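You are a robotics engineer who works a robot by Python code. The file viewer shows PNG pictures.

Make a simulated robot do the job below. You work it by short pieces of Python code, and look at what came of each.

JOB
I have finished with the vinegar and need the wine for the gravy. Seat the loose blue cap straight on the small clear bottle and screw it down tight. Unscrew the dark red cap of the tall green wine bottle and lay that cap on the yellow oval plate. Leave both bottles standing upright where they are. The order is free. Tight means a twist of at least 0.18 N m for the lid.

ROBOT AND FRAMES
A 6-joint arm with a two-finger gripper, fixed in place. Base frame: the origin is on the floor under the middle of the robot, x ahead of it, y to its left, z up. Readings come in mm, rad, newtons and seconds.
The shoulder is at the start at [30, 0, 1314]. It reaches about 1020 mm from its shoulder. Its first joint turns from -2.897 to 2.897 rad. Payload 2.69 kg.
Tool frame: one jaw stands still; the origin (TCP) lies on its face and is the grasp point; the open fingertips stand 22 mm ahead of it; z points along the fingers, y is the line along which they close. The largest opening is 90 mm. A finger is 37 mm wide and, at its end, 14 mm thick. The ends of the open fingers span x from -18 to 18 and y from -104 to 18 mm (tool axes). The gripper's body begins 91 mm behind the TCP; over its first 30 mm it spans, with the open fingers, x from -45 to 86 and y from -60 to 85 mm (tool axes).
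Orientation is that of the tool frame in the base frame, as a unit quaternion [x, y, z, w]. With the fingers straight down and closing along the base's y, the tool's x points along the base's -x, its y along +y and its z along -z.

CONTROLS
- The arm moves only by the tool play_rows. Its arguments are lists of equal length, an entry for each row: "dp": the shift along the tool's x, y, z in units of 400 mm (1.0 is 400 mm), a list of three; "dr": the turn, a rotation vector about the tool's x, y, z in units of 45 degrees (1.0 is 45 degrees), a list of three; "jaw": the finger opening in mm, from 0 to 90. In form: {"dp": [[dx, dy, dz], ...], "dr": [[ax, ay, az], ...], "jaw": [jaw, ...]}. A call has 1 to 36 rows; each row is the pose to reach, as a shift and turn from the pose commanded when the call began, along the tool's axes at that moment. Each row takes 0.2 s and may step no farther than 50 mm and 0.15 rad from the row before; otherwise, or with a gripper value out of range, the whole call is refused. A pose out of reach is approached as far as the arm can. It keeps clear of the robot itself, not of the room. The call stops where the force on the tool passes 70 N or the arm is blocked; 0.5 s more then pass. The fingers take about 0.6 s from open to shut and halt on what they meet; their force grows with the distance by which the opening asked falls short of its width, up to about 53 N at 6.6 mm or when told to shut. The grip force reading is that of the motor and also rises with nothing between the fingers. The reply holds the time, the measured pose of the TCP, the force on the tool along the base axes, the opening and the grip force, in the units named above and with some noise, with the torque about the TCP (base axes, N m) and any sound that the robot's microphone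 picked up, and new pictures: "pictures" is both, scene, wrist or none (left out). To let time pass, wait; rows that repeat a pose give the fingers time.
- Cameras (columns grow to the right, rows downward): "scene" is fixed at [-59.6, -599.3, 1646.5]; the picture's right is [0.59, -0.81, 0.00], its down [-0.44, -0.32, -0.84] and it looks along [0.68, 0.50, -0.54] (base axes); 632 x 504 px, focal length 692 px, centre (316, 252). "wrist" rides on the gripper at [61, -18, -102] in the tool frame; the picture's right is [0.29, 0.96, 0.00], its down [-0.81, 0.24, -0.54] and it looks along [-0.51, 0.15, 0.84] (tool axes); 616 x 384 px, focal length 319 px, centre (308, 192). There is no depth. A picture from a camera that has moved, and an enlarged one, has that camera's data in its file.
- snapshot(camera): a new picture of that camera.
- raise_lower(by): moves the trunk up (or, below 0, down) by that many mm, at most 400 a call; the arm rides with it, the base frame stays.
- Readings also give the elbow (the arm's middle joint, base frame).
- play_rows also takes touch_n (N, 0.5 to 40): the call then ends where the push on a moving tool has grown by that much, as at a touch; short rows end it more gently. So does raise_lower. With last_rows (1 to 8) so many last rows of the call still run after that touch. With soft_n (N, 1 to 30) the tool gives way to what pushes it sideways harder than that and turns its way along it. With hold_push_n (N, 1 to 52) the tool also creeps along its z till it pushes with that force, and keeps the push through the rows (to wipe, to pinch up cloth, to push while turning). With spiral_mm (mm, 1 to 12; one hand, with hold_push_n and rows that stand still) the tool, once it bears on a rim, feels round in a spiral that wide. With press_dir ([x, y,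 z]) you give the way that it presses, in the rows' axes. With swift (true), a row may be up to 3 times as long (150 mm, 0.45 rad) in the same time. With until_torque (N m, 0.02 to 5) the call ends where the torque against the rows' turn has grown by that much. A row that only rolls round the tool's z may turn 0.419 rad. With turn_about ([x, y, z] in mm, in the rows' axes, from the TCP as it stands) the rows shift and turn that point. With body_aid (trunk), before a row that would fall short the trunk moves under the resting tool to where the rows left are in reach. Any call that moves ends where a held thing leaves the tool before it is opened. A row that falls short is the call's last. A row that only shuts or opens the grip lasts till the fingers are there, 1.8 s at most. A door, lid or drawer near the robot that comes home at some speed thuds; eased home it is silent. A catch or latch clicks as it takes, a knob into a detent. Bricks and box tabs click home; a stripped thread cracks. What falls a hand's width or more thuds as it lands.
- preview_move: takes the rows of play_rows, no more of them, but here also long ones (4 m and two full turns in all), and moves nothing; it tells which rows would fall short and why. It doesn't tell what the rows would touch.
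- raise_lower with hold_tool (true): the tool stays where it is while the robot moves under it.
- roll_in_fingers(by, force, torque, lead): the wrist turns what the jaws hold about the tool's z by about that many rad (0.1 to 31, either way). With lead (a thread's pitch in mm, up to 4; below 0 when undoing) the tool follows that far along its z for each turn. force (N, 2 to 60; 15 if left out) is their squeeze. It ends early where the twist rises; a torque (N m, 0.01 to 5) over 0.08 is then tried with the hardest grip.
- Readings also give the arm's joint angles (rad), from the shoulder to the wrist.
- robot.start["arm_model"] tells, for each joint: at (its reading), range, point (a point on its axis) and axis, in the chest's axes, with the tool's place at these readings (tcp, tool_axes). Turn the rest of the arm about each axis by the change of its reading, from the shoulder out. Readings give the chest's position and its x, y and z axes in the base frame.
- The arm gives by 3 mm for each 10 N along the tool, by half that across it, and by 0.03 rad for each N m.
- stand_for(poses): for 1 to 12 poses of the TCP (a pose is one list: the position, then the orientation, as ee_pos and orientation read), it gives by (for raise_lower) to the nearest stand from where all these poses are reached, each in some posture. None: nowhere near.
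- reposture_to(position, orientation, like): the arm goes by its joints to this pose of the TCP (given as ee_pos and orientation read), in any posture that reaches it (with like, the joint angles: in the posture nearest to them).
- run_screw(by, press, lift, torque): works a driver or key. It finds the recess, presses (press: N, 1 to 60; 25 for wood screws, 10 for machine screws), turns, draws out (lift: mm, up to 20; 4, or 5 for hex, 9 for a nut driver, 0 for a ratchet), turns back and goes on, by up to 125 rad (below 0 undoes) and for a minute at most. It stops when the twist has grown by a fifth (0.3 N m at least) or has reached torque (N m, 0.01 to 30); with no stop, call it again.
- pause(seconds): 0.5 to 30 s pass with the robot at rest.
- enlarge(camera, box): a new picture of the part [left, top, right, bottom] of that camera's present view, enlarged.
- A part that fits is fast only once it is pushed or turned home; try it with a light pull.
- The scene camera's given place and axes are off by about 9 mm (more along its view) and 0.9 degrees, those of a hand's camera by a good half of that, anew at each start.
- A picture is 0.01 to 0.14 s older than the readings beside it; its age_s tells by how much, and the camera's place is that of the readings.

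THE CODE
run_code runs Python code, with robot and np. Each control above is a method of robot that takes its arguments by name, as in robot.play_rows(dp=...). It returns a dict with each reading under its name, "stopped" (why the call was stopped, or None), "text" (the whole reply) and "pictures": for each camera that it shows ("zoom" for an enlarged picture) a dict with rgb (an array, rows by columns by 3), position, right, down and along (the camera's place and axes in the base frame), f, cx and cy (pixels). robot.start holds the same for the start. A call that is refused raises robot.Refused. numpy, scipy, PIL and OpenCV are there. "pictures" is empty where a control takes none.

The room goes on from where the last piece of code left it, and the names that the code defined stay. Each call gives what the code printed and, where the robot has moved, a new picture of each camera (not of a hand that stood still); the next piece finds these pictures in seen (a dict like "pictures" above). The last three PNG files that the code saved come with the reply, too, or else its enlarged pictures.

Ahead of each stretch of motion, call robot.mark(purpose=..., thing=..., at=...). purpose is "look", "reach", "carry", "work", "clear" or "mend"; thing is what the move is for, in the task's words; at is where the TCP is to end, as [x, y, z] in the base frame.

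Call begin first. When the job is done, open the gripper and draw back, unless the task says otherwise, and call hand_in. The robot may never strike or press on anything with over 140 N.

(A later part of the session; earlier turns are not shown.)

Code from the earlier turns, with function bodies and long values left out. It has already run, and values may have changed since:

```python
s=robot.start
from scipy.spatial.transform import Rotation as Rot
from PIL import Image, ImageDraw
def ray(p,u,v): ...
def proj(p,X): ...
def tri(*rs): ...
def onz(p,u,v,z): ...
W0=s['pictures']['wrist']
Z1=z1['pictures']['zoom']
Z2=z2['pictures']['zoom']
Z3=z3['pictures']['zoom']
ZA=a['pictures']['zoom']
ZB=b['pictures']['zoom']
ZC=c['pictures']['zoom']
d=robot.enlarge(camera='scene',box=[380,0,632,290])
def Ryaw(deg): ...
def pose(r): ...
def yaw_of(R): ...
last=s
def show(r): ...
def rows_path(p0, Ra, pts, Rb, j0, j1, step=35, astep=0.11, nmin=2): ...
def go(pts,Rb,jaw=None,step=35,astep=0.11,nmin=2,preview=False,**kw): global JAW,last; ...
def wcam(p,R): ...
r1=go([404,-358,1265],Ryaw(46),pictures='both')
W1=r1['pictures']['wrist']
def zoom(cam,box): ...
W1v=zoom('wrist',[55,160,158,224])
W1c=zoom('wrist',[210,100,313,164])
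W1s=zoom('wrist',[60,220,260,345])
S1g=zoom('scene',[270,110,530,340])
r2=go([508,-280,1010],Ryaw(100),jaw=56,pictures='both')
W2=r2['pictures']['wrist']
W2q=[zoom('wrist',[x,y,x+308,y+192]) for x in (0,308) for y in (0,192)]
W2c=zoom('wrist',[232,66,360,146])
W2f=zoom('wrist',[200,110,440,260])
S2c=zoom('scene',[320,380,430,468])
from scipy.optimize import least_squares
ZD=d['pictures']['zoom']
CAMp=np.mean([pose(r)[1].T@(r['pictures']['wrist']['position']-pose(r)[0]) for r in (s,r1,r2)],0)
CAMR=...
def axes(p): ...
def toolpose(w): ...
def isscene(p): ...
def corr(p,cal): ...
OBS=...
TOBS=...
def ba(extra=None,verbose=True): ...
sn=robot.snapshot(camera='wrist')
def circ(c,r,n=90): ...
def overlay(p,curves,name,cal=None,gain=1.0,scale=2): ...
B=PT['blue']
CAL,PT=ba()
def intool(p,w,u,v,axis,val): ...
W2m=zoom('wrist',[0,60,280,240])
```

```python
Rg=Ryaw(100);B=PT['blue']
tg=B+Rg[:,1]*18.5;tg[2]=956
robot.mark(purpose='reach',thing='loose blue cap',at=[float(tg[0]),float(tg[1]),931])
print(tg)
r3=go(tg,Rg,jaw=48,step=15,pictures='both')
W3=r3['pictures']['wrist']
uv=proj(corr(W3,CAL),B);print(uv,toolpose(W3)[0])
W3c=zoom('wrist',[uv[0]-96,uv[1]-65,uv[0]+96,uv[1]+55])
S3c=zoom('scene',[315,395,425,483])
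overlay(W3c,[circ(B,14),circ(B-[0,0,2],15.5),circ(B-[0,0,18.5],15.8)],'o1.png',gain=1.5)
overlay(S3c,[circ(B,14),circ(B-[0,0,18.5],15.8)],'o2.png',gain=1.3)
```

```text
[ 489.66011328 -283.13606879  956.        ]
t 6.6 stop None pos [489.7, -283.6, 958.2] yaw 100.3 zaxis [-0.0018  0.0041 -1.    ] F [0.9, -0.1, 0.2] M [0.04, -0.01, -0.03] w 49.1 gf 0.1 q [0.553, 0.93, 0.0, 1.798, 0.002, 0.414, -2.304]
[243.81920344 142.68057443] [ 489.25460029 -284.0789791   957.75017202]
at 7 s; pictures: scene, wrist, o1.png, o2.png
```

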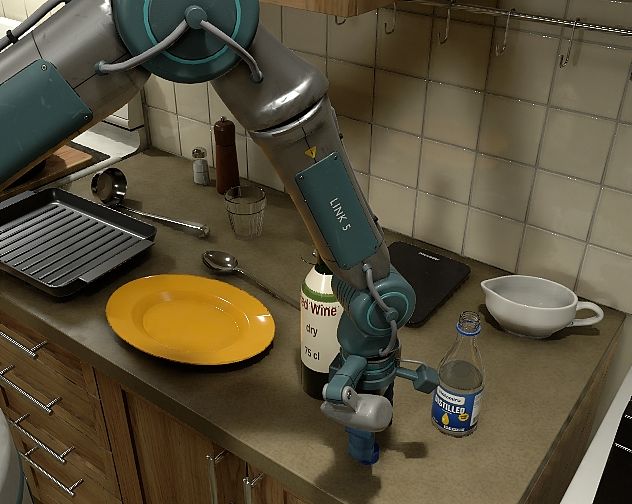

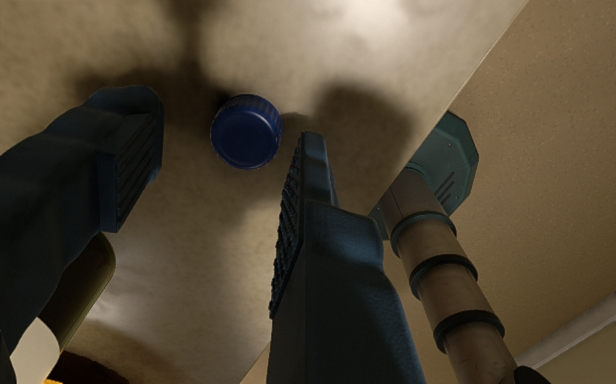

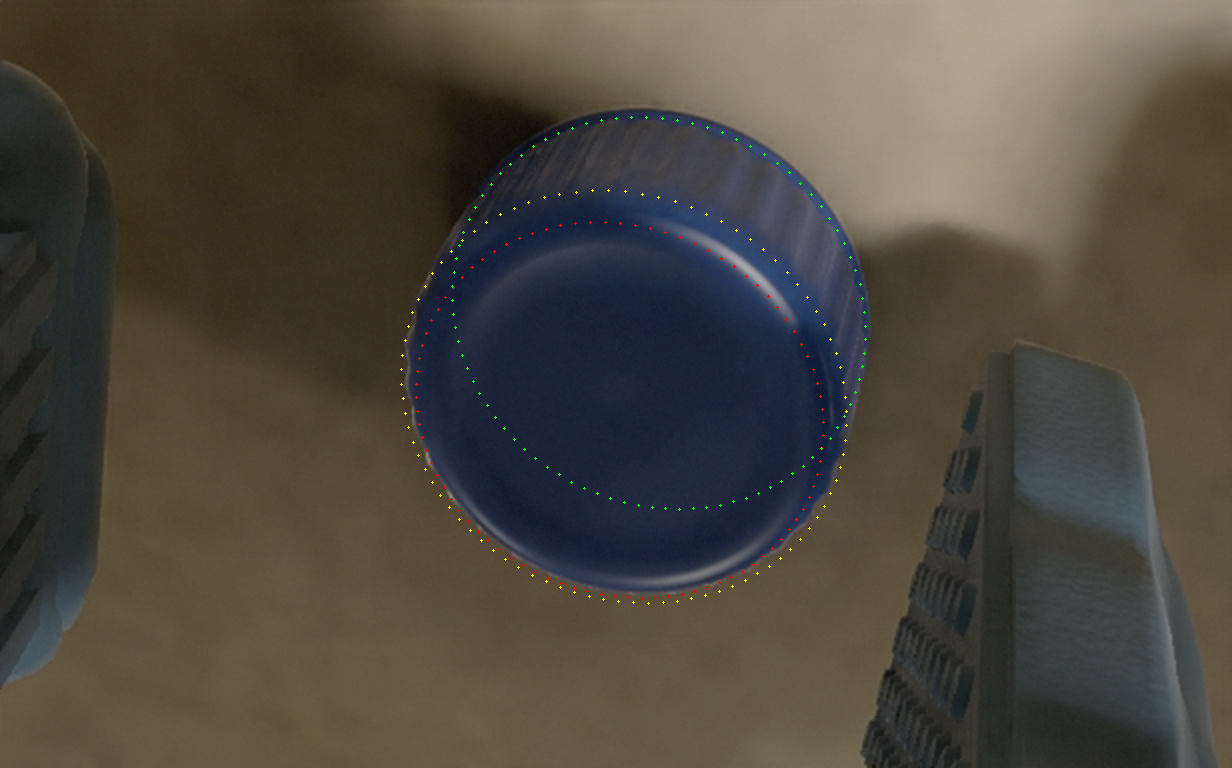

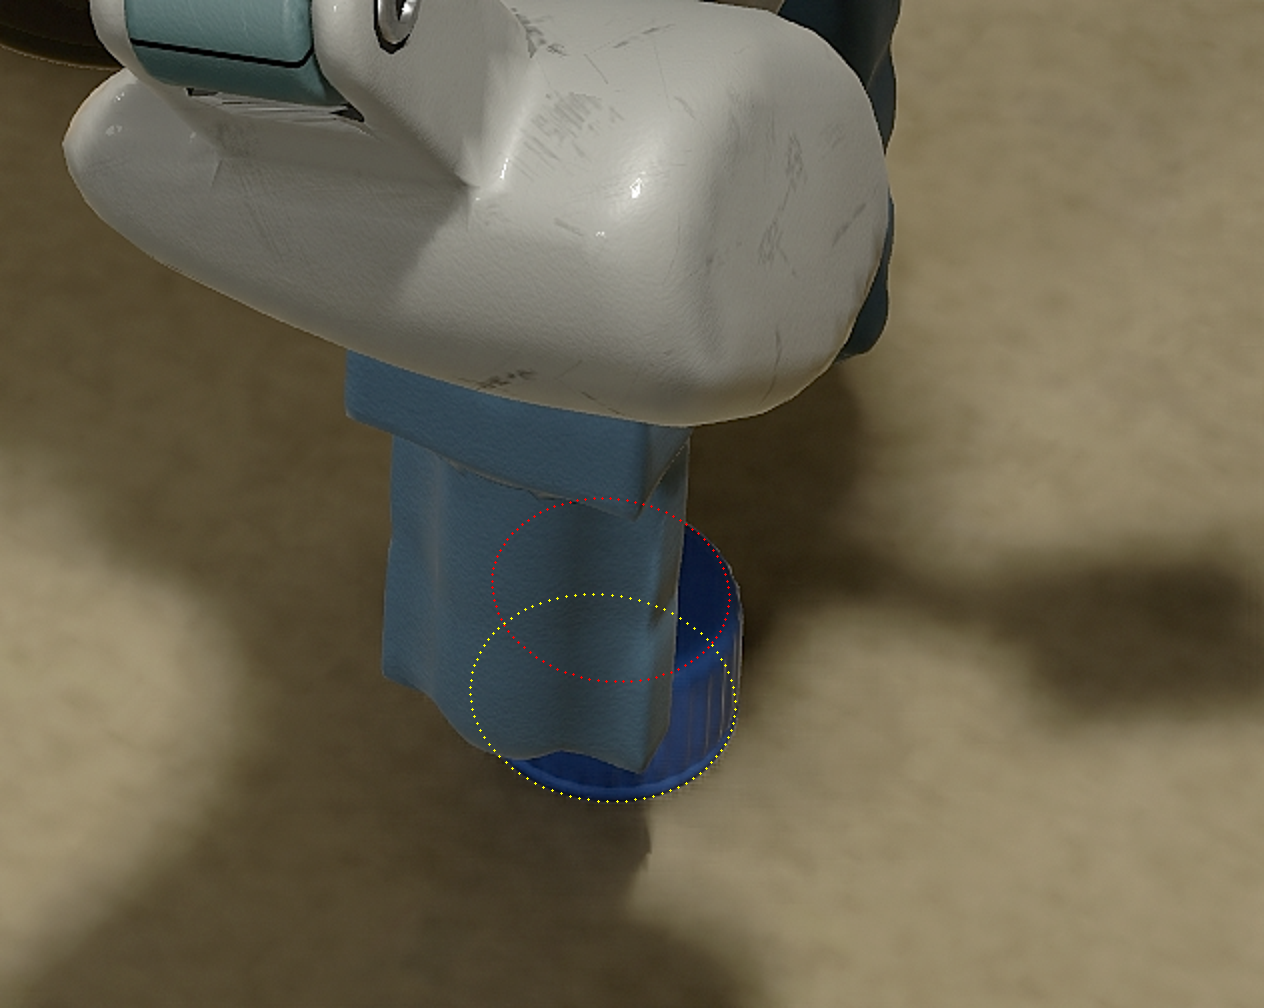

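```python
uv=proj(corr(W3c,CAL),B)+[1.2,-4.7]
OBS['blue'].append((W3c,*uv))
TOBS['o'][1].append((S3c,W3,322,386));TOBS['o2'][1].append((S3c,W3,192,337));TOBS['i'][1].append((S3c,W3,334,365))
CAL,PT=ba();B=PT['blue']
tp,tR=toolpose(W3);print('cap in tool',tR.T@(B-tp))
def rel(dw,Rb=None,jaw=None,via=(),**kw):
    p0,Ra=pose(last)
    return go([p0+np.array(v) for v in via]+[p0+np.array(dw)],Ra if Rb is None else Rb,jaw,**kw)
tg=B+Rg[:,1]*16.8;tg[2]=B[2]-18.5+22+2
print(tg-tp)
r4=rel(tg-tp,jaw=44,step=5,touch_n=4,pictures='both')
W4=r4['pictures']['wrist']
uv=proj(corr(W4,CAL),B);print(uv,toolpose(W4)[0])
W4c=zoom('wrist',[uv[0]-96,uv[1]-75,uv[0]+112,uv[1]+55])
overlay(W4c,[circ(B,14),circ(B-[0,0,2],15.3),circ(B-[0,0,18.5],15.7)],'o1.png',gain=1.7)
```

```text
cost 21.03048660126821 85 max 2.305403127262705
cal [ 1.314   9.2216  1.8957  0.0041  0.0065 -0.0004 -3.6565 -1.1891 -6.6706  0.0067  0.009  -0.0076] [1.1719 1.143  1.9413 0.0026 0.0025 0.0041 2.4555 2.0775 4.5622 0.0032 0.0035 0.0054]
blue [ 508.  -280.   925.5] [0.9 0.9 1.7]
red [ 571.1 -163.5 1221.7] [8.4 6.5 6.7]
vin [ 633.8 -346.3 1099.6] [6.  2.1 5.4]
T [ 794.7 -180.   936.4] [15.   8.  14.1]
d1 [804.3 -96.1 937.9] [15.  10.1 13.9]
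d2 [781.4 -97.  935.6] [12.7  8.9 12.3]
d3 [ 780.6 -156.5  936.9] [13.6  8.  13.1]
d4 [ 800.8 -158.6  939.9] [16.1  9.1 14.9]
spoon [701.8 169.8 949.4] [12.7 14.4 13.5]
o [16.3 12.1 21.9] [0.8 0.9 1.1]
i [16.   4.3 22. ] [0.8 0.9 1.1]
o2 [-16.5  12.8  21.9] [1.  1.5 1.3]
cap in tool [ -0.63084634 -19.18692777  32.20357562]
[  2.22709726   1.12576864 -26.70057637]
t 9.0 stop stopped in row 6: the force on the tool changed by as much as was asked; the commanded pose now lies on the row's line, as far along as the tool got pos [492.9, -283.6, 932.4] yaw 99.8 zaxis [ 0. -0. -1.] F [-1.9, -0.1, 1.0] M [0.06, -0.01, 0.01] w 43.2 gf 0.1 q [0.548, 0.988, 0.0, 1.768, -0.005, 0.38, -2.285]
[243.47761525 171.84205722] [ 493.21294042 -283.287555    931.76200245]
at 9 s; pictures: scene, wrist, o1.png
```

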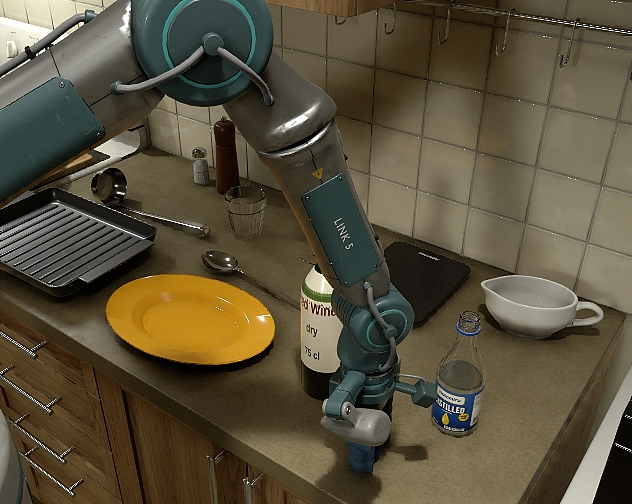

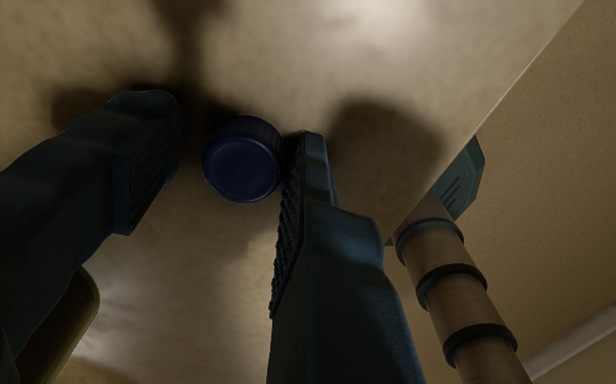

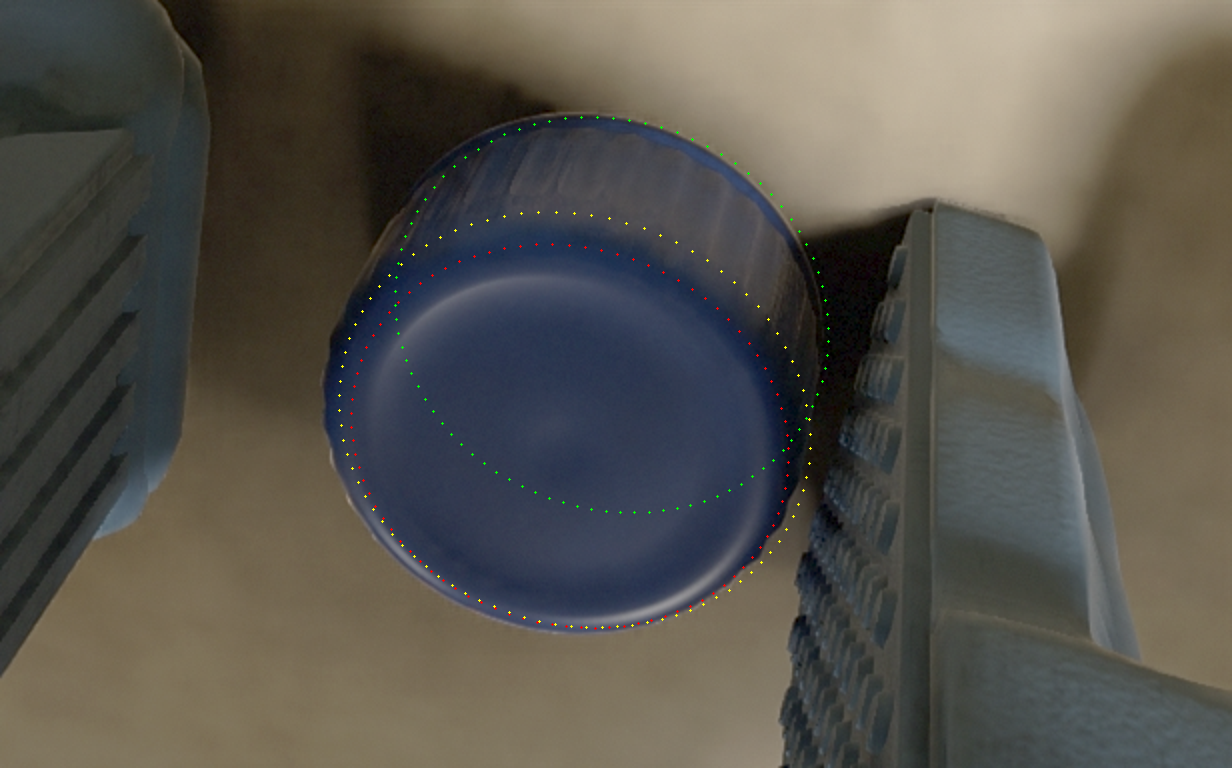

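```python
r5=robot.play_rows(dp=[[0,0,-1.5/400]]*5,dr=[[0,0,0]]*5,jaw=[40,35,30,20,20],pictures='both');last=r5;JAW=20;show(r5)
W5=r5['pictures']['wrist']
W5c=zoom('wrist',[147,96,355,226])
overlay(W5c,[],'o1.png',gain=1.7)
```

```text
t 10.4 stop None pos [491.3, -283.6, 933.7] yaw 99.8 zaxis [-0.0028 -0.0002 -1.    ] F [0.2, 1.0, 0.3] M [0.0, 0.0, 0.01] w 30.0 gf 48.8 q [0.55, 0.984, 0.0, 1.768, -0.003, 0.387, -2.288]
at 10 s; pictures: scene, wrist, o1.png
```

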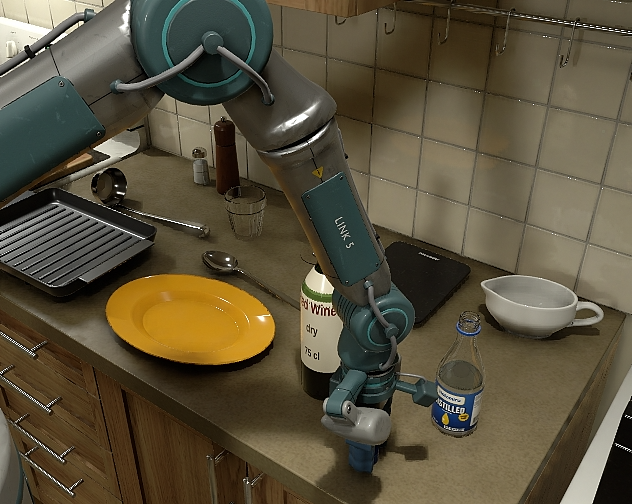

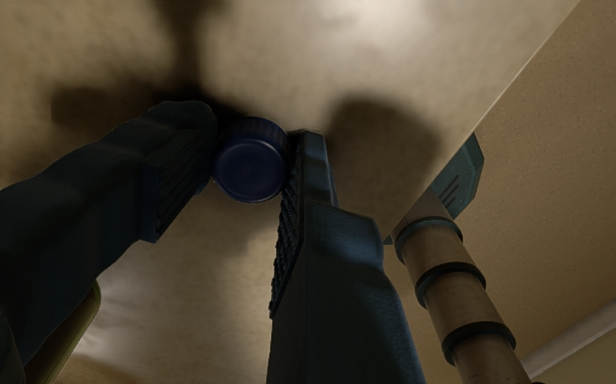

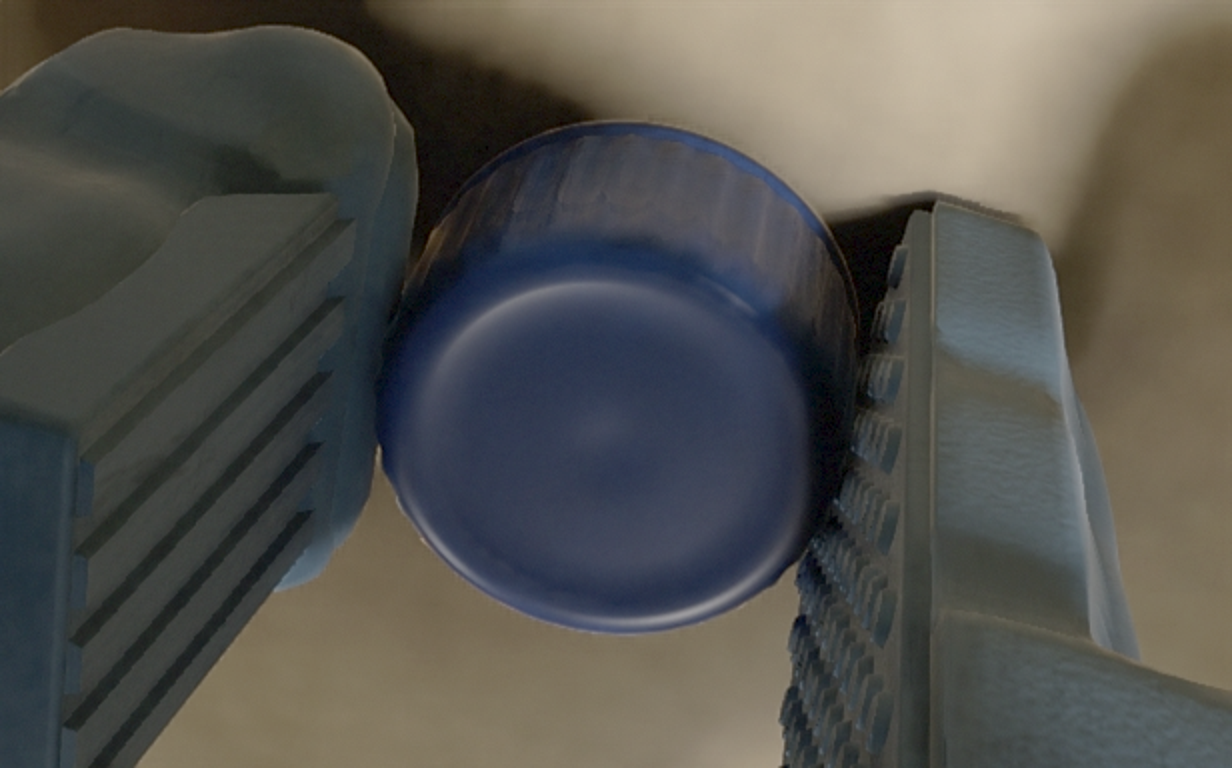

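```python
V=PT['vin'].copy();Rv=Ryaw(134)
CAPT=np.array([0,-15.2,0.])
over=V-Rv@CAPT
robot.mark(purpose='carry',thing='loose blue cap',at=[float(over[0]),float(over[1]),1115])
tg=over-Rv[:,0]*16;tg[2]=1156
print(tg)
r6=go([[496,-287,1060],[545,-316,1152],tg],Rv,step=28,pictures='both')
W6=r6['pictures']['wrist']
uv=proj(corr(W6,CAL),V);print(uv,toolpose(W6)[0])
W6c=zoom('wrist',[147,96,355,226])
W6v=zoom('wrist',[uv[0]-80,uv[1]-60,uv[0]+80,uv[1]+40])
S6=zoom('scene',[415,255,525,343])
overlay(W6v,[],'o1.png',gain=1.5);overlay(S6,[],'o2.png',gain=1.2);overlay(W6c,[],'o3.png',gain=1.5)
```

```text
[ 611.80021263 -345.37584155 1156.        ]
t 13.3 stop None pos [611.8, -345.0, 1154.8] yaw 134.2 zaxis [ 0.0034  0.0029 -1.    ] F [-0.8, -0.8, -0.6] M [-0.03, 0.0, 0.0] w 30.0 gf 48.3 q [0.536, 0.841, 0.0, 1.267, 0.003, 1.028, -2.876]
[267.0141525   95.93167488] [ 612.30742795 -345.50229681 1153.69015872]
at 13 s; pictures: scene, wrist, o1.png, o2.png, o3.png
```

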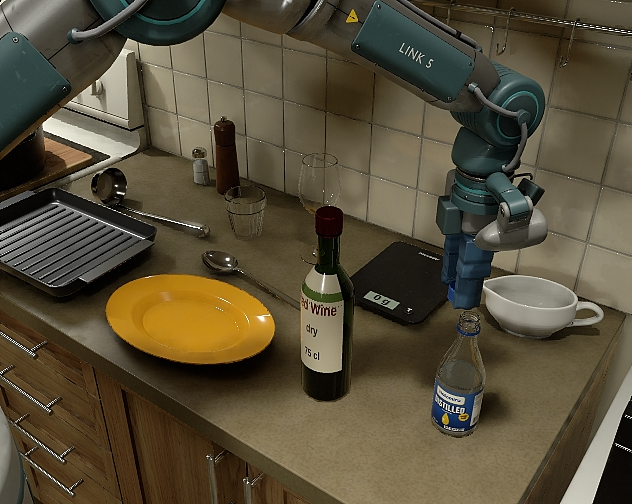

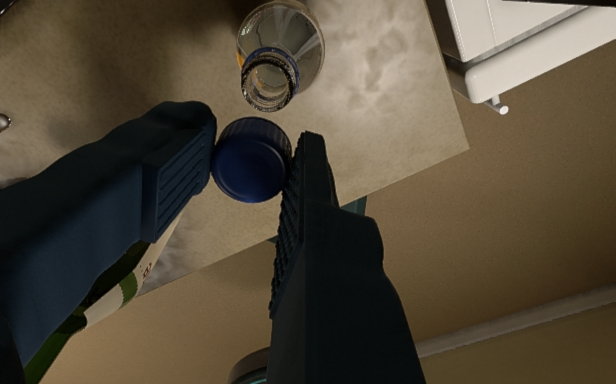

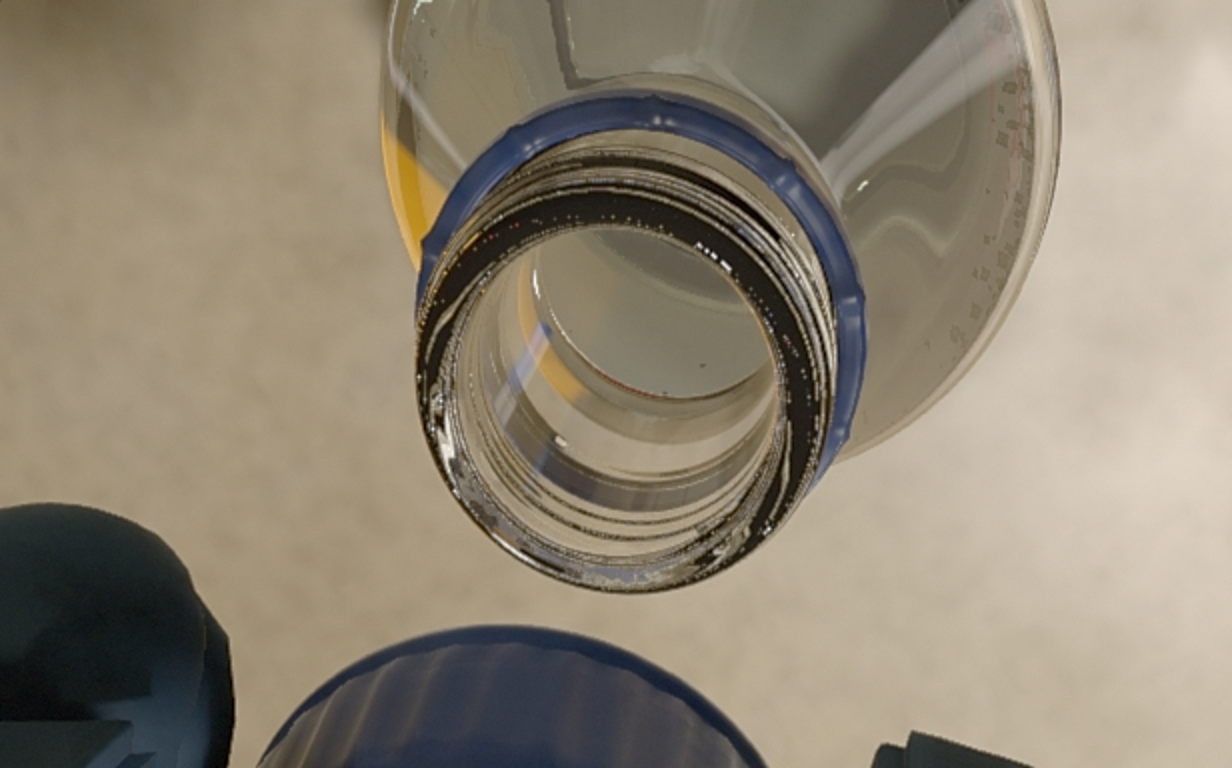

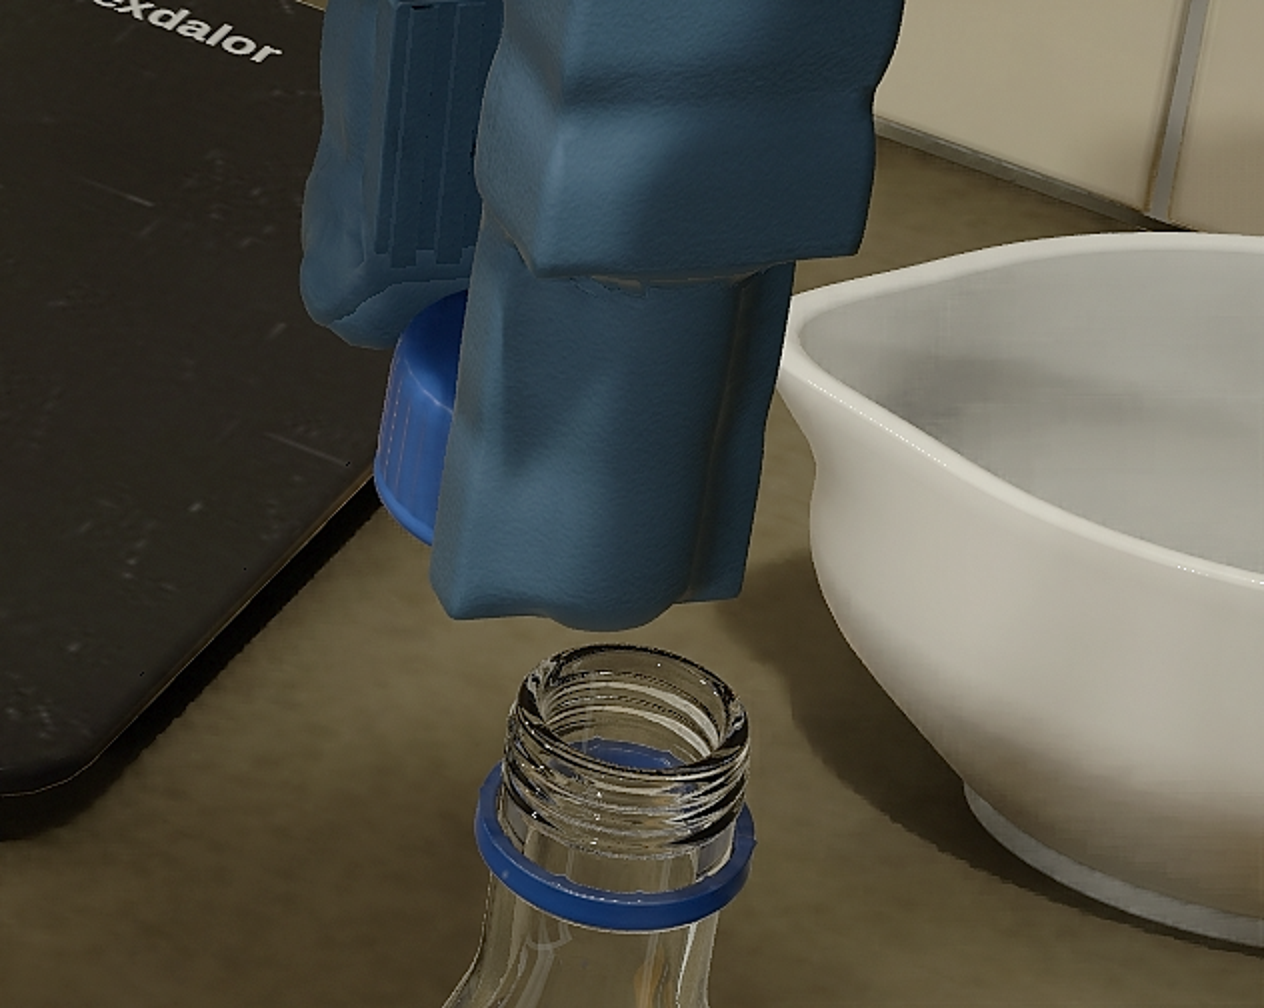

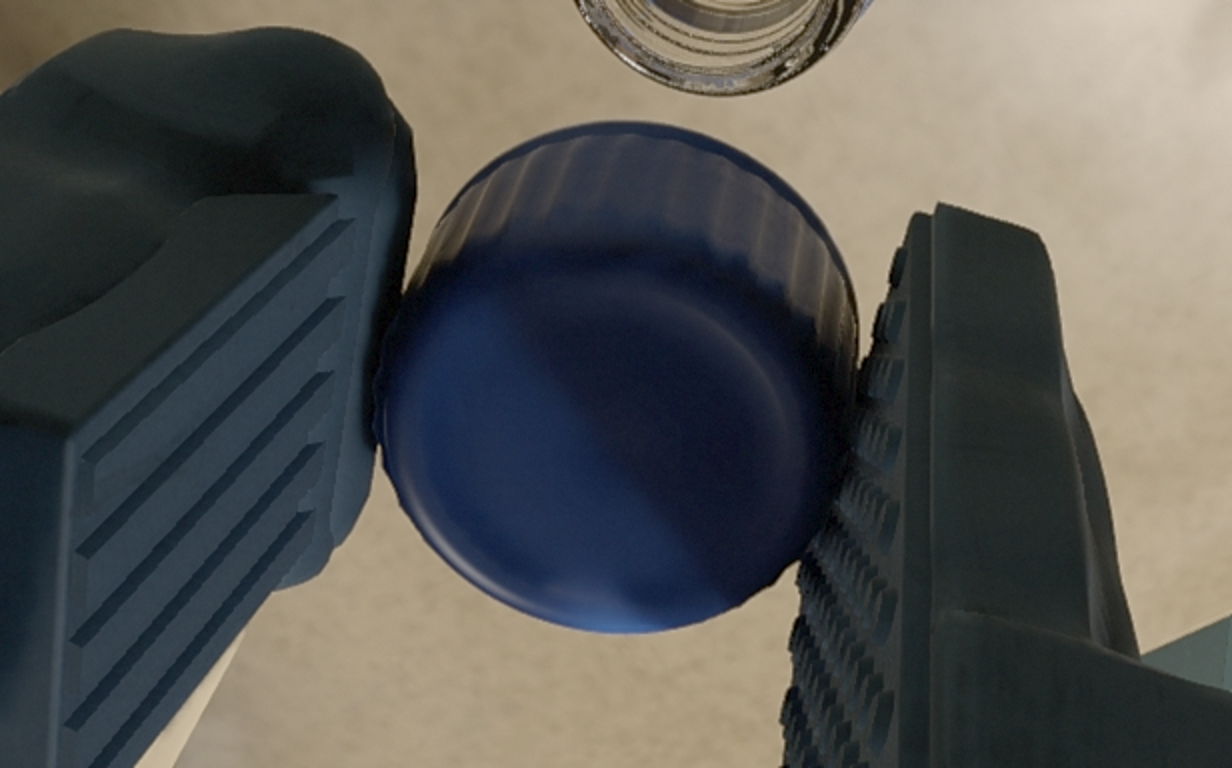

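```python
S6r=zoom('scene',[276,190,381,274])
S6b=zoom('scene',[274,335,379,419])
S6vb=zoom('scene',[404,368,509,452])
overlay(S6r,[],'o1.png',gain=1.6);overlay(S6b,[],'o2.png',gain=1.6);overlay(S6vb,[],'o3.png',gain=1.3)
```

```text
at 13 s; pictures: o1.png, o2.png, o3.png
```

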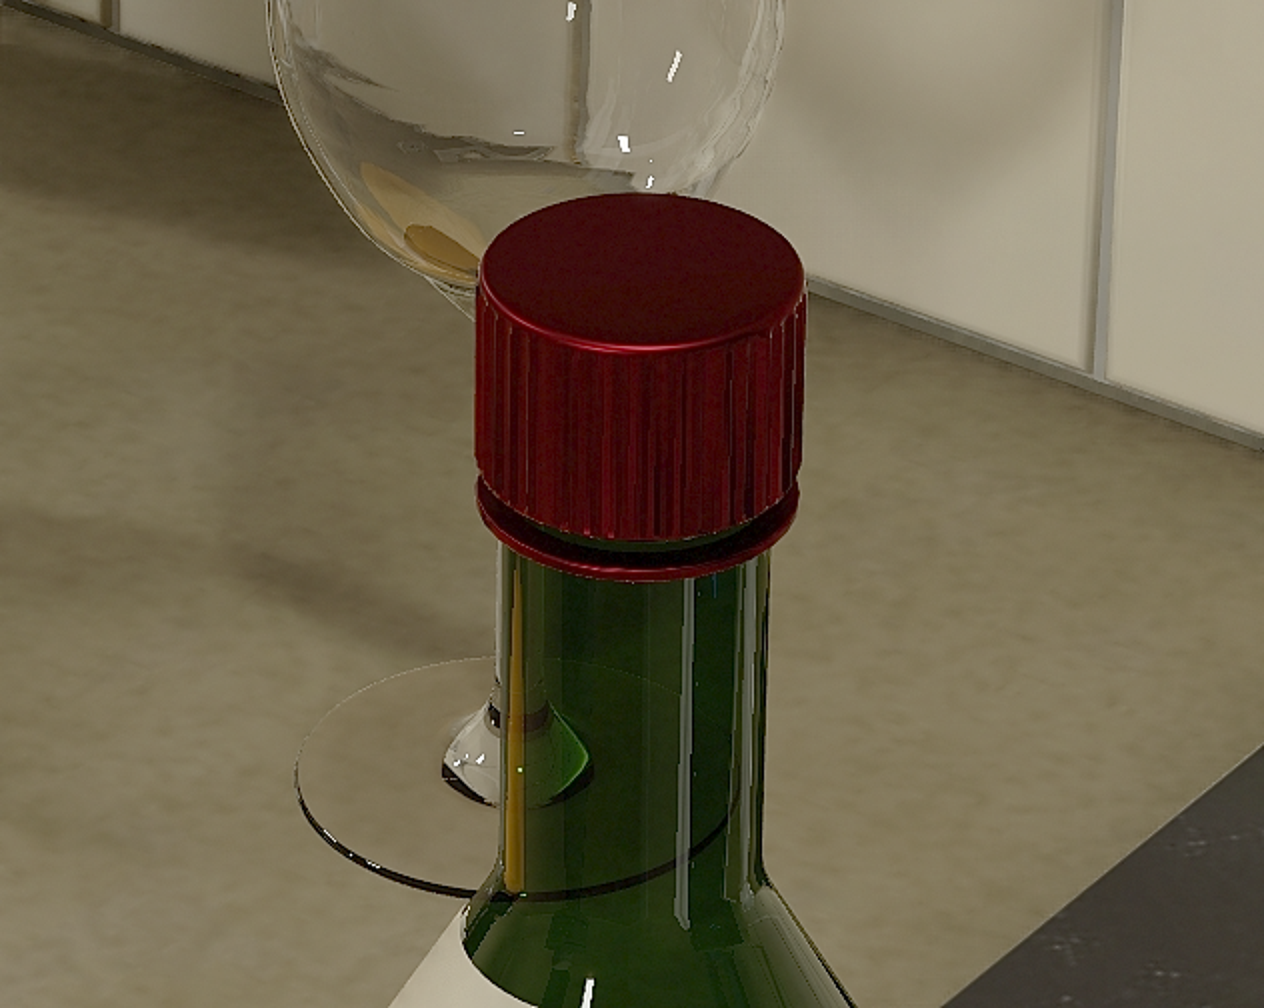

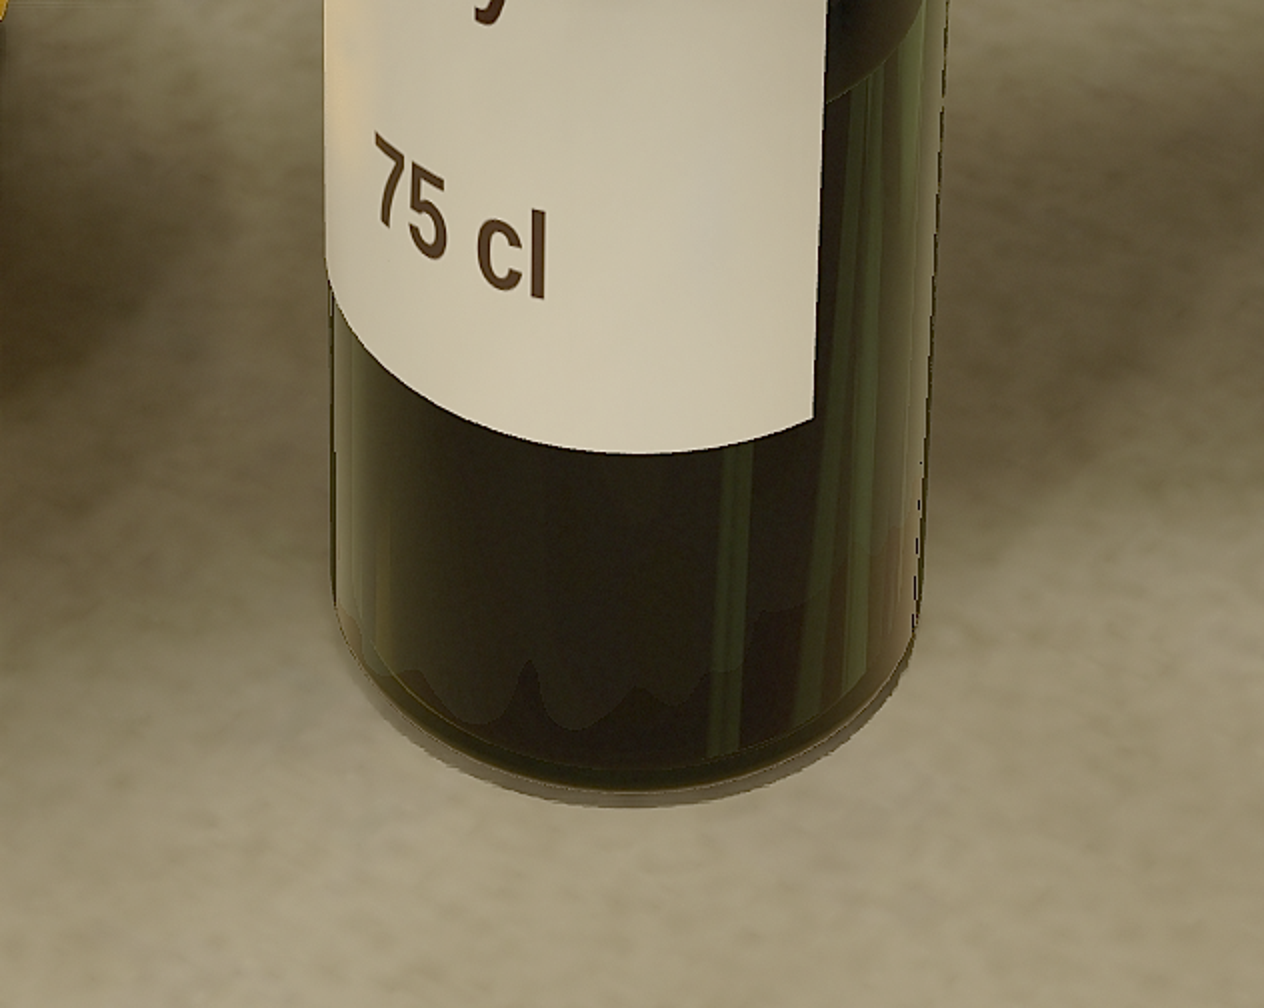

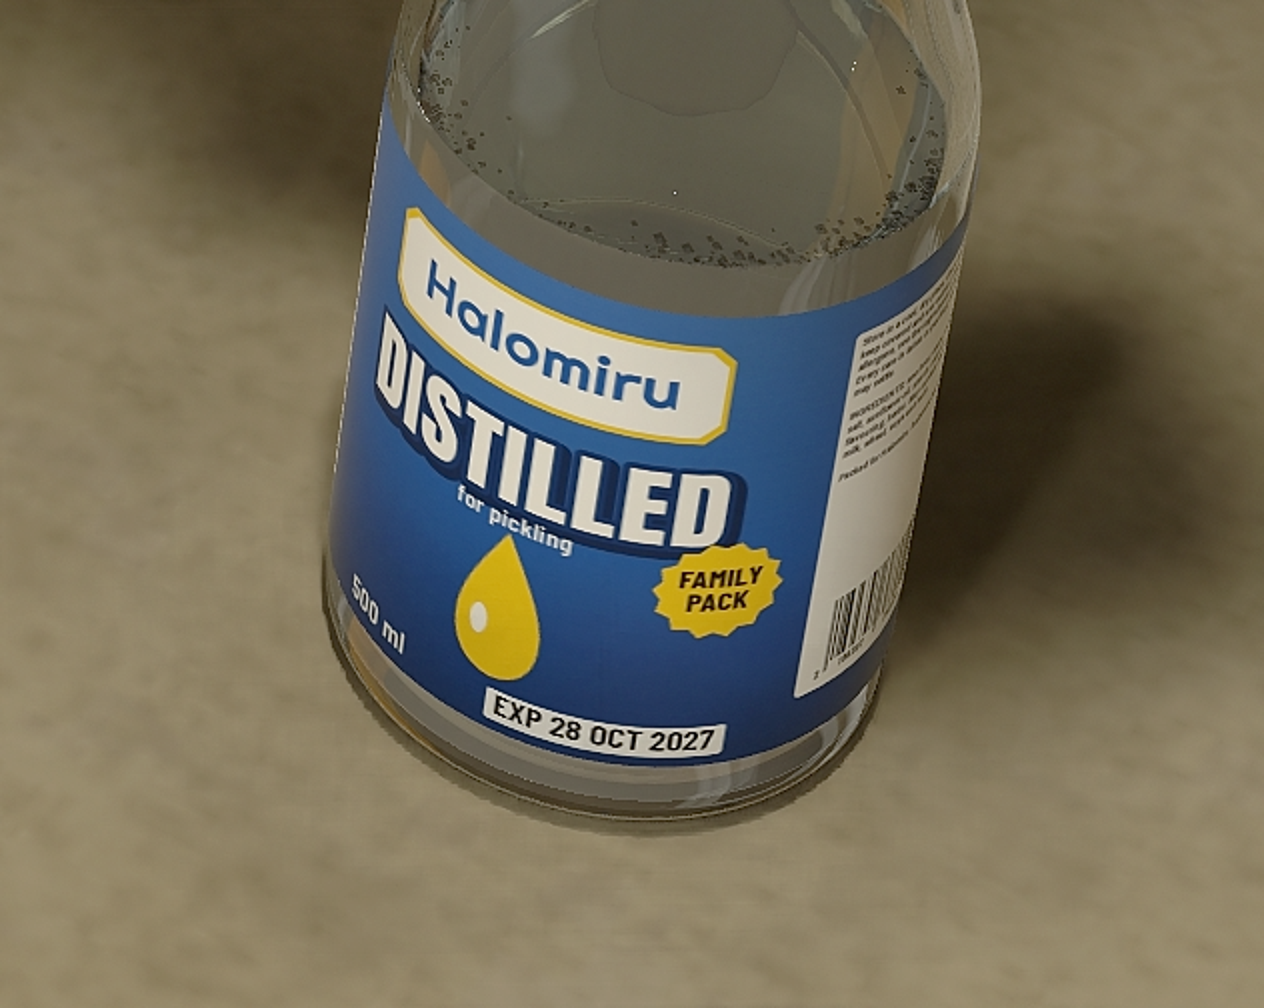

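```python
def h(l): return np.array(l,float)/2
RD={0:s,1:r1,2:r2,3:r3,4:r4,6:r6}
# params: name -> (init, prior sd)
PR={}
def par(n,v,sd):
    PR[n]=(np.atleast_1d(np.array(v,float)),np.atleast_1d(np.array(sd,float)))
par('cal',np.zeros(12),[5,5,5,.006,.006,.006,6,6,10,.011,.011,.011])
for k in RD: par('n%d'%k,np.zeros(6),[.6,.6,.6,.002,.002,.002])
par('zc',910,0.6);par('bxy',[508,-280],20);par('bh',18.5,3);par('brs',15.2,.4);par('brb',15.6,1)
par('held',[0,-15.2,23.5],[5,.5,1])
par('v',[634,-346,1100],30);par('vro',13,3);par('vri',11,3);par('vrz',22,5);par('vrr',15.6,2);par('vrb',35,5)
par('w',[571,-163,1221],30);par('wr',17,3);par('wh',22,5);par('wrb',37,5)
par('o',[16.5,12.5,22],[1.5,2,.7]);par('i',[16.5,4,22],[1.5,2,.7])
for n in ('T','d1','d2','d3','d4','spoon'): par(n,PT[n],200)
def tpose(P,k):
    tp,tR=toolpose(RD[k]['pictures']['wrist']);n=P['n%d'%k]
    return tp+n[:3],Rot.from_rotvec(n[3:]).as_matrix()@tR
def camk(P,p,k):
    q=corr(p,P['cal'])
    if not isscene(p):
        tp,tR=toolpose(p);n=P['n%d'%k];dR=Rot.from_rotvec(n[3:]).as_matrix()
        q['position']=tp+n[:3]+dR@(q['position']-tp)
        for a_ in ('right','down','along'): q[a_]=dR@q[a_]
    return q
def heldc(P,k,up):
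    tp,tR=tpose(P,k);return tp+tR@(P['held']-[0,0,up])
CF={'bt':lambda P,k:(np.r_[P['bxy'],P['zc']+P['bh']-1.5],P['brs']),'bb':lambda P,k:(np.r_[P['bxy'],P['zc']+.5],P['brb']),
 'ht':lambda P,k:(heldc(P,k,P['bh'][0]-1.5),P['brs']),'hb':lambda P,k:(heldc(P,k,.5),P['brb']),
 'vo':lambda P,k:(P['v']-[0,0,.7],P['vro']),'vi':lambda P,k:(P['v']-[0,0,.7],P['vri']),'vr':lambda P,k:(P['v']-[0,0,P['vrz'][0]],P['vrr']),
 'vb':lambda P,k:(np.r_[P['v'][:2],P['zc']+2],P['vrb']),
 'wt':lambda P,k:(P['w']-[0,0,.7],P['wr']-.3),'wl':lambda P,k:(P['w']-[0,0,P['wh'][0]],P['wr']),'wb':lambda P,k:(np.r_[P['w'][:2],P['zc']+2],P['wrb'])}
CO=[('hb',W6c,6,h([(440,215),(470,180),(520,145),(580,125),(630,121),(700,132),(770,168),(820,218),(850,280),(858,330)])),
('ht',W6c,6,h([(375,400),(385,470),(420,540),(480,595),(550,625),(620,633),(690,624),(750,598),(790,568)])),
('bb',W4c,4,h([(420,180),(470,140),(530,117),(590,112),(660,124),(730,160),(790,222),(820,300)])),
('bt',W4c,4,h([(325,385),(332,460),(372,540),(440,598),(510,626),(580,633),(660,620),(730,584),(780,528)])),
('bb',W3c,3,h([(500,165),(560,123),(640,108),(720,122),(790,165),(845,235),(869,315)])),
('bt',W3c,3,h([(408,370),(425,460),(470,525),(550,578),(640,594),(730,579),(800,530),(835,470)])),
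('bb',W2c,2,h([(400,160),(480,103),(575,85),(670,102),(750,150),(805,240)])),
('bt',W2c,2,h([(322,390),(340,490),(390,570),(470,627),(580,648),(690,622),(770,555),(815,460)])),
('bt',ZA,0,h([(425,400),(470,333),(530,303),(600,294),(680,311),(740,352),(778,415)])),
('bb',ZA,0,h([(415,570),(440,630),(500,681),(600,708),(690,690),(750,645),(776,590)])),
('bt',W1c,1,[(243,205),(252,240),(275,262),(305,270),(335,263),(358,243)]),('bb',W1c,1,[(265,150),(285,134),(312,130),(345,141),(368,168),(375,195)]),
('bt',ZC,0,[(245,230),(260,255),(285,269),(308,272),(335,264),(358,242),(366,215)]),('bb',ZC,0,[(237,190),(247,160),(270,140),(300,132),(330,139),(352,158)]),
('vo',W6v,6,h([(420,400),(445,480),(490,542),(560,584),(630,594),(700,581),(760,543),(805,485)])),
('vi',W6v,6,h([(470,305),(520,252),(610,224),(700,250),(755,305),(780,385)])),
('vr',W6v,6,h([(450,195),(490,147),(560,103),(630,89),(700,104),(770,145),(825,205),(858,275),(866,360),(850,430)])),
('vr',S6,6,h([(476,835),(490,870),(530,905),(580,925),(630,930),(690,919),(735,895),(752,865)])),
('vo',S6,6,h([(522,690),(545,660),(590,645),(640,646),(690,660),(730,688),(747,720)])),
('vi',S6,6,h([(548,710),(570,740),(620,760),(670,763),(705,750),(718,730)])),
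('hb',S6,6,h([(375,470),(385,505),(410,532),(432,545)])),('ht',S6,6,h([(398,345),(420,312),(445,298),(465,292)])),
('vr',W1v,1,[(232,155),(255,128),(300,114),(350,124),(395,155),(418,195),(420,220)]),
('vo',W1v,1,[(196,230),(208,262),(240,289),(280,304),(315,305)]),
('vb',S6vb,6,h([(330,620),(370,700),(450,768),(550,808),(650,820),(750,806),(830,765),(875,695)])),
('wb',S6b,6,h([(335,610),(370,680),(440,742),(530,781),(630,794),(730,780),(820,742),(885,685),(918,620)])),
('wt',S6r,6,h([(480,268),(505,228),(560,202),(640,192),(720,203),(780,233),(804,272)])),
('wl',S6r,6,h([(478,465),(510,508),(570,533),(640,541),(710,533),(770,508),(801,468)])),
('wt',Z3,0,[(349,340),(357,350),(370,353),(384,347),(391,335)])]
TO=[('o',1,W6c,6,521,118),('i',1,W6c,6,469,101),('o',1,S2c,2,325,251),('o',1,S1g,1,290,482),('o',1,ZD,0,247,431),('i',1,S1g,1,308,481),('i',1,ZD,0,268,437),('o',-1,S2c,2,191,206),
 ('o',1,S3c,3,322,386),('o',-1,S3c,3,192,337),('i',1,S3c,3,334,365),('o',-1,S6,6,227,309),('o',1,S6,6,370,298),('i',-1,S6,6,215,290),('i',-1,ZD,0,308,400)]
PO={n:[(p,0 if isscene(p) or p is Z3 else 1,u,v) for p,u,v in OBS[n]] for n in ('T','d1','d2','d3','d4','spoon')}
def fit():
    names=list(PR);sz=[len(PR[n][0]) for n in names];ix=np.r_[0,np.cumsum(sz)]
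    x0=np.concatenate([PR[n][0] for n in names]);sd0=np.concatenate([np.broadcast_to(PR[n][1],PR[n][0].shape) for n in names])
    un=lambda x:{n:x[ix[i]:ix[i+1]] for i,n in enumerate(names)}
    def res(x,parts=False):
        P=un(x);out=[(x-x0)/sd0]
        for n,p,k,uv in CO:
            q=camk(P,p,k);c_,r_=CF[n](P,k);uv=np.array(uv,float)
            D=q['along']+np.outer((uv[:,0]-q['cx'])/q['f'],q['right'])+np.outer((uv[:,1]-q['cy'])/q['f'],q['down'])
            t=(c_[2]-q['position'][2])/D[:,2];X=q['position']+D*t[:,None]
            out.append((np.linalg.norm(X-c_,axis=1)-r_)/np.hypot(1.5 if n in('vb','wb') else .3,2*t/q['f']))
        for n,sg,p,k,u,v in TO:
            tp,tR=tpose(P,k);out.append((proj(camk(P,p,k),tp+tR@(P[n]*[sg,1,1]))-[u,v])/2.5)
        for n in PO:
            for p,k,u,v in PO[n]: out.append((proj(camk(P,p,k),P[n])-[u,v])/2.)
        return out if parts else np.concatenate(out)
    sol=least_squares(res,x0,x_scale=np.minimum(sd0,1),loss='soft_l1',f_scale=2)
    sd=un(np.sqrt(np.diag(np.linalg.inv(sol.jac.T@sol.jac))));P=un(sol.x)
    print('cost',sol.cost,len(sol.fun),np.abs(sol.fun).max())
    for n in names: print(n,P[n].round(4 if n[0] in 'cn' else 1),sd[n].round(1))
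    return P
P=fit();CAL=P['cal']
tp,tR=tpose(P,6);print('mouth in tool',tR.T@(P['v']-tp),'move',P['v']-heldc(P,6,0),tR[:,2])
```

```text
cost 36.61342958436219 354 2.262803609180139
cal [ 0.7007  7.098   3.2111  0.0012  0.006   0.0073  0.3803 -0.7288  6.0178  0.0065  0.0089 -0.0012] [0.5 0.6 0.8 0.  0.  0.  1.9 1.6 2.1 0.  0.  0. ]
n0 [-0.103  -0.5665 -0.448  -0.0007  0.0001 -0.0012] [0.6 0.6 0.6 0.  0.  0. ]
n1 [0.04   1.0184 0.3853 0.0012 0.0006 0.0006] [0.5 0.6 0.5 0.  0.  0. ]
n2 [ 0.3607 -1.1205 -0.0533 -0.0004 -0.0001  0.0001] [0.4 0.4 0.5 0.  0.  0. ]
n3 [0.0993 0.1026 0.0748 0.0001 0.     0.    ] [0.4 0.4 0.4 0.  0.  0. ]
n4 [-0.7175  0.036   0.0621 -0.      0.0001  0.    ] [0.4 0.4 0.5 0.  0.  0. ]
n6 [ 0.2067  0.4295  0.4081 -0.0003 -0.0001 -0.0001] [0.5 0.5 0.5 0.  0.  0. ]
zc [909.6] [0.5]
bxy [ 510.  -280.5] [0.5 0.4]
bh [18.4] [0.4]
brs [14.9] [0.1]
brb [15.7] [0.1]
held [ -0.2 -15.1  23.9] [0.3 0.4 0.5]
v [ 637.7 -345.8 1097. ] [0.7 0.6 0.7]
vro [12.3] [0.2]
vri [10.3] [0.2]
vrz [19.8] [0.3]
vrr [15.4] [0.2]
vrb [32.4] [0.7]
w [ 589.7 -155.9 1209.6] [1.5 1.2 1.2]
wr [17.6] [0.3]
wh [24.1] [0.4]
wrb [36.7] [1.1]
o [15.9  9.7 21.3] [0.2 0.5 0.5]
i [16.   2.3 21.8] [0.3 0.5 0.5]
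T [ 804.3 -176.8  928.3] [13.6  7.1 12.7]
d1 [808.2 -96.4 935.8] [15.4 10.2 14.4]
d2 [786.4 -96.5 932.5] [11.2  7.6 10.7]
d3 [ 788.1 -154.3  930.9] [12.2  7.  11.7]
d4 [ 810.9 -155.1  931.6] [14.4  8.  13.3]
spoon [717.4 177.7 938.8] [15.  16.  14.8]
mouth in tool [ 18.07954452 -17.408391    57.08270451] move [ 14.38519525 -11.44916671 -33.18178917] [ 0.00110694  0.00216427 -0.99999705]
at 13 s; pictures: none, as the robot has not moved
```

```python
over=P['v']-Rv@P['held']
robot.mark(purpose='carry',thing='loose blue cap',at=[float(over[0]),float(over[1]),1112])
r7=rel([14.4,-11.45,-28],via=[[11,-8.8,-12]],step=8,pictures='both');RD[7]=r7
W7=r7['pictures']['wrist'];print(toolpose(W7)[0],over)
W7c=zoom('wrist',[147,80,355,210]);S7=zoom('scene',[415,270,525,358])
par('n7',np.zeros(6),[.6,.6,.6,.002,.002,.002]);P['n7']=np.zeros(6)
def ov(p,k,names,fn,gain=1.4):
    cs=[circ(CF[n](P,k)[0],float(CF[n](P,k)[1][0])) for n in names]
    overlay(p,cs,fn,gain=gain)
ov(W7c,7,['vo','vr','hb'],'o1.png');ov(S7,7,['vo','vr','hb'],'o2.png')
```

```text
t 14.9 stop None pos [626.8, -356.4, 1127.3] yaw 133.9 zaxis [ 0.0037 -0.0016 -1.    ] F [0.4, -0.4, 0.5] M [0.02, 0.01, 0.0] w 30.0 gf 48.7 q [0.539, 0.923, 0.0, 1.185, 0.002, 1.026, -2.878]
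[ 627.34951353 -357.85768377 1127.40627376] [ 626.91252498 -356.45688863 1120.95149408]
at 15 s; pictures: scene, wrist, o1.png, o2.png
```

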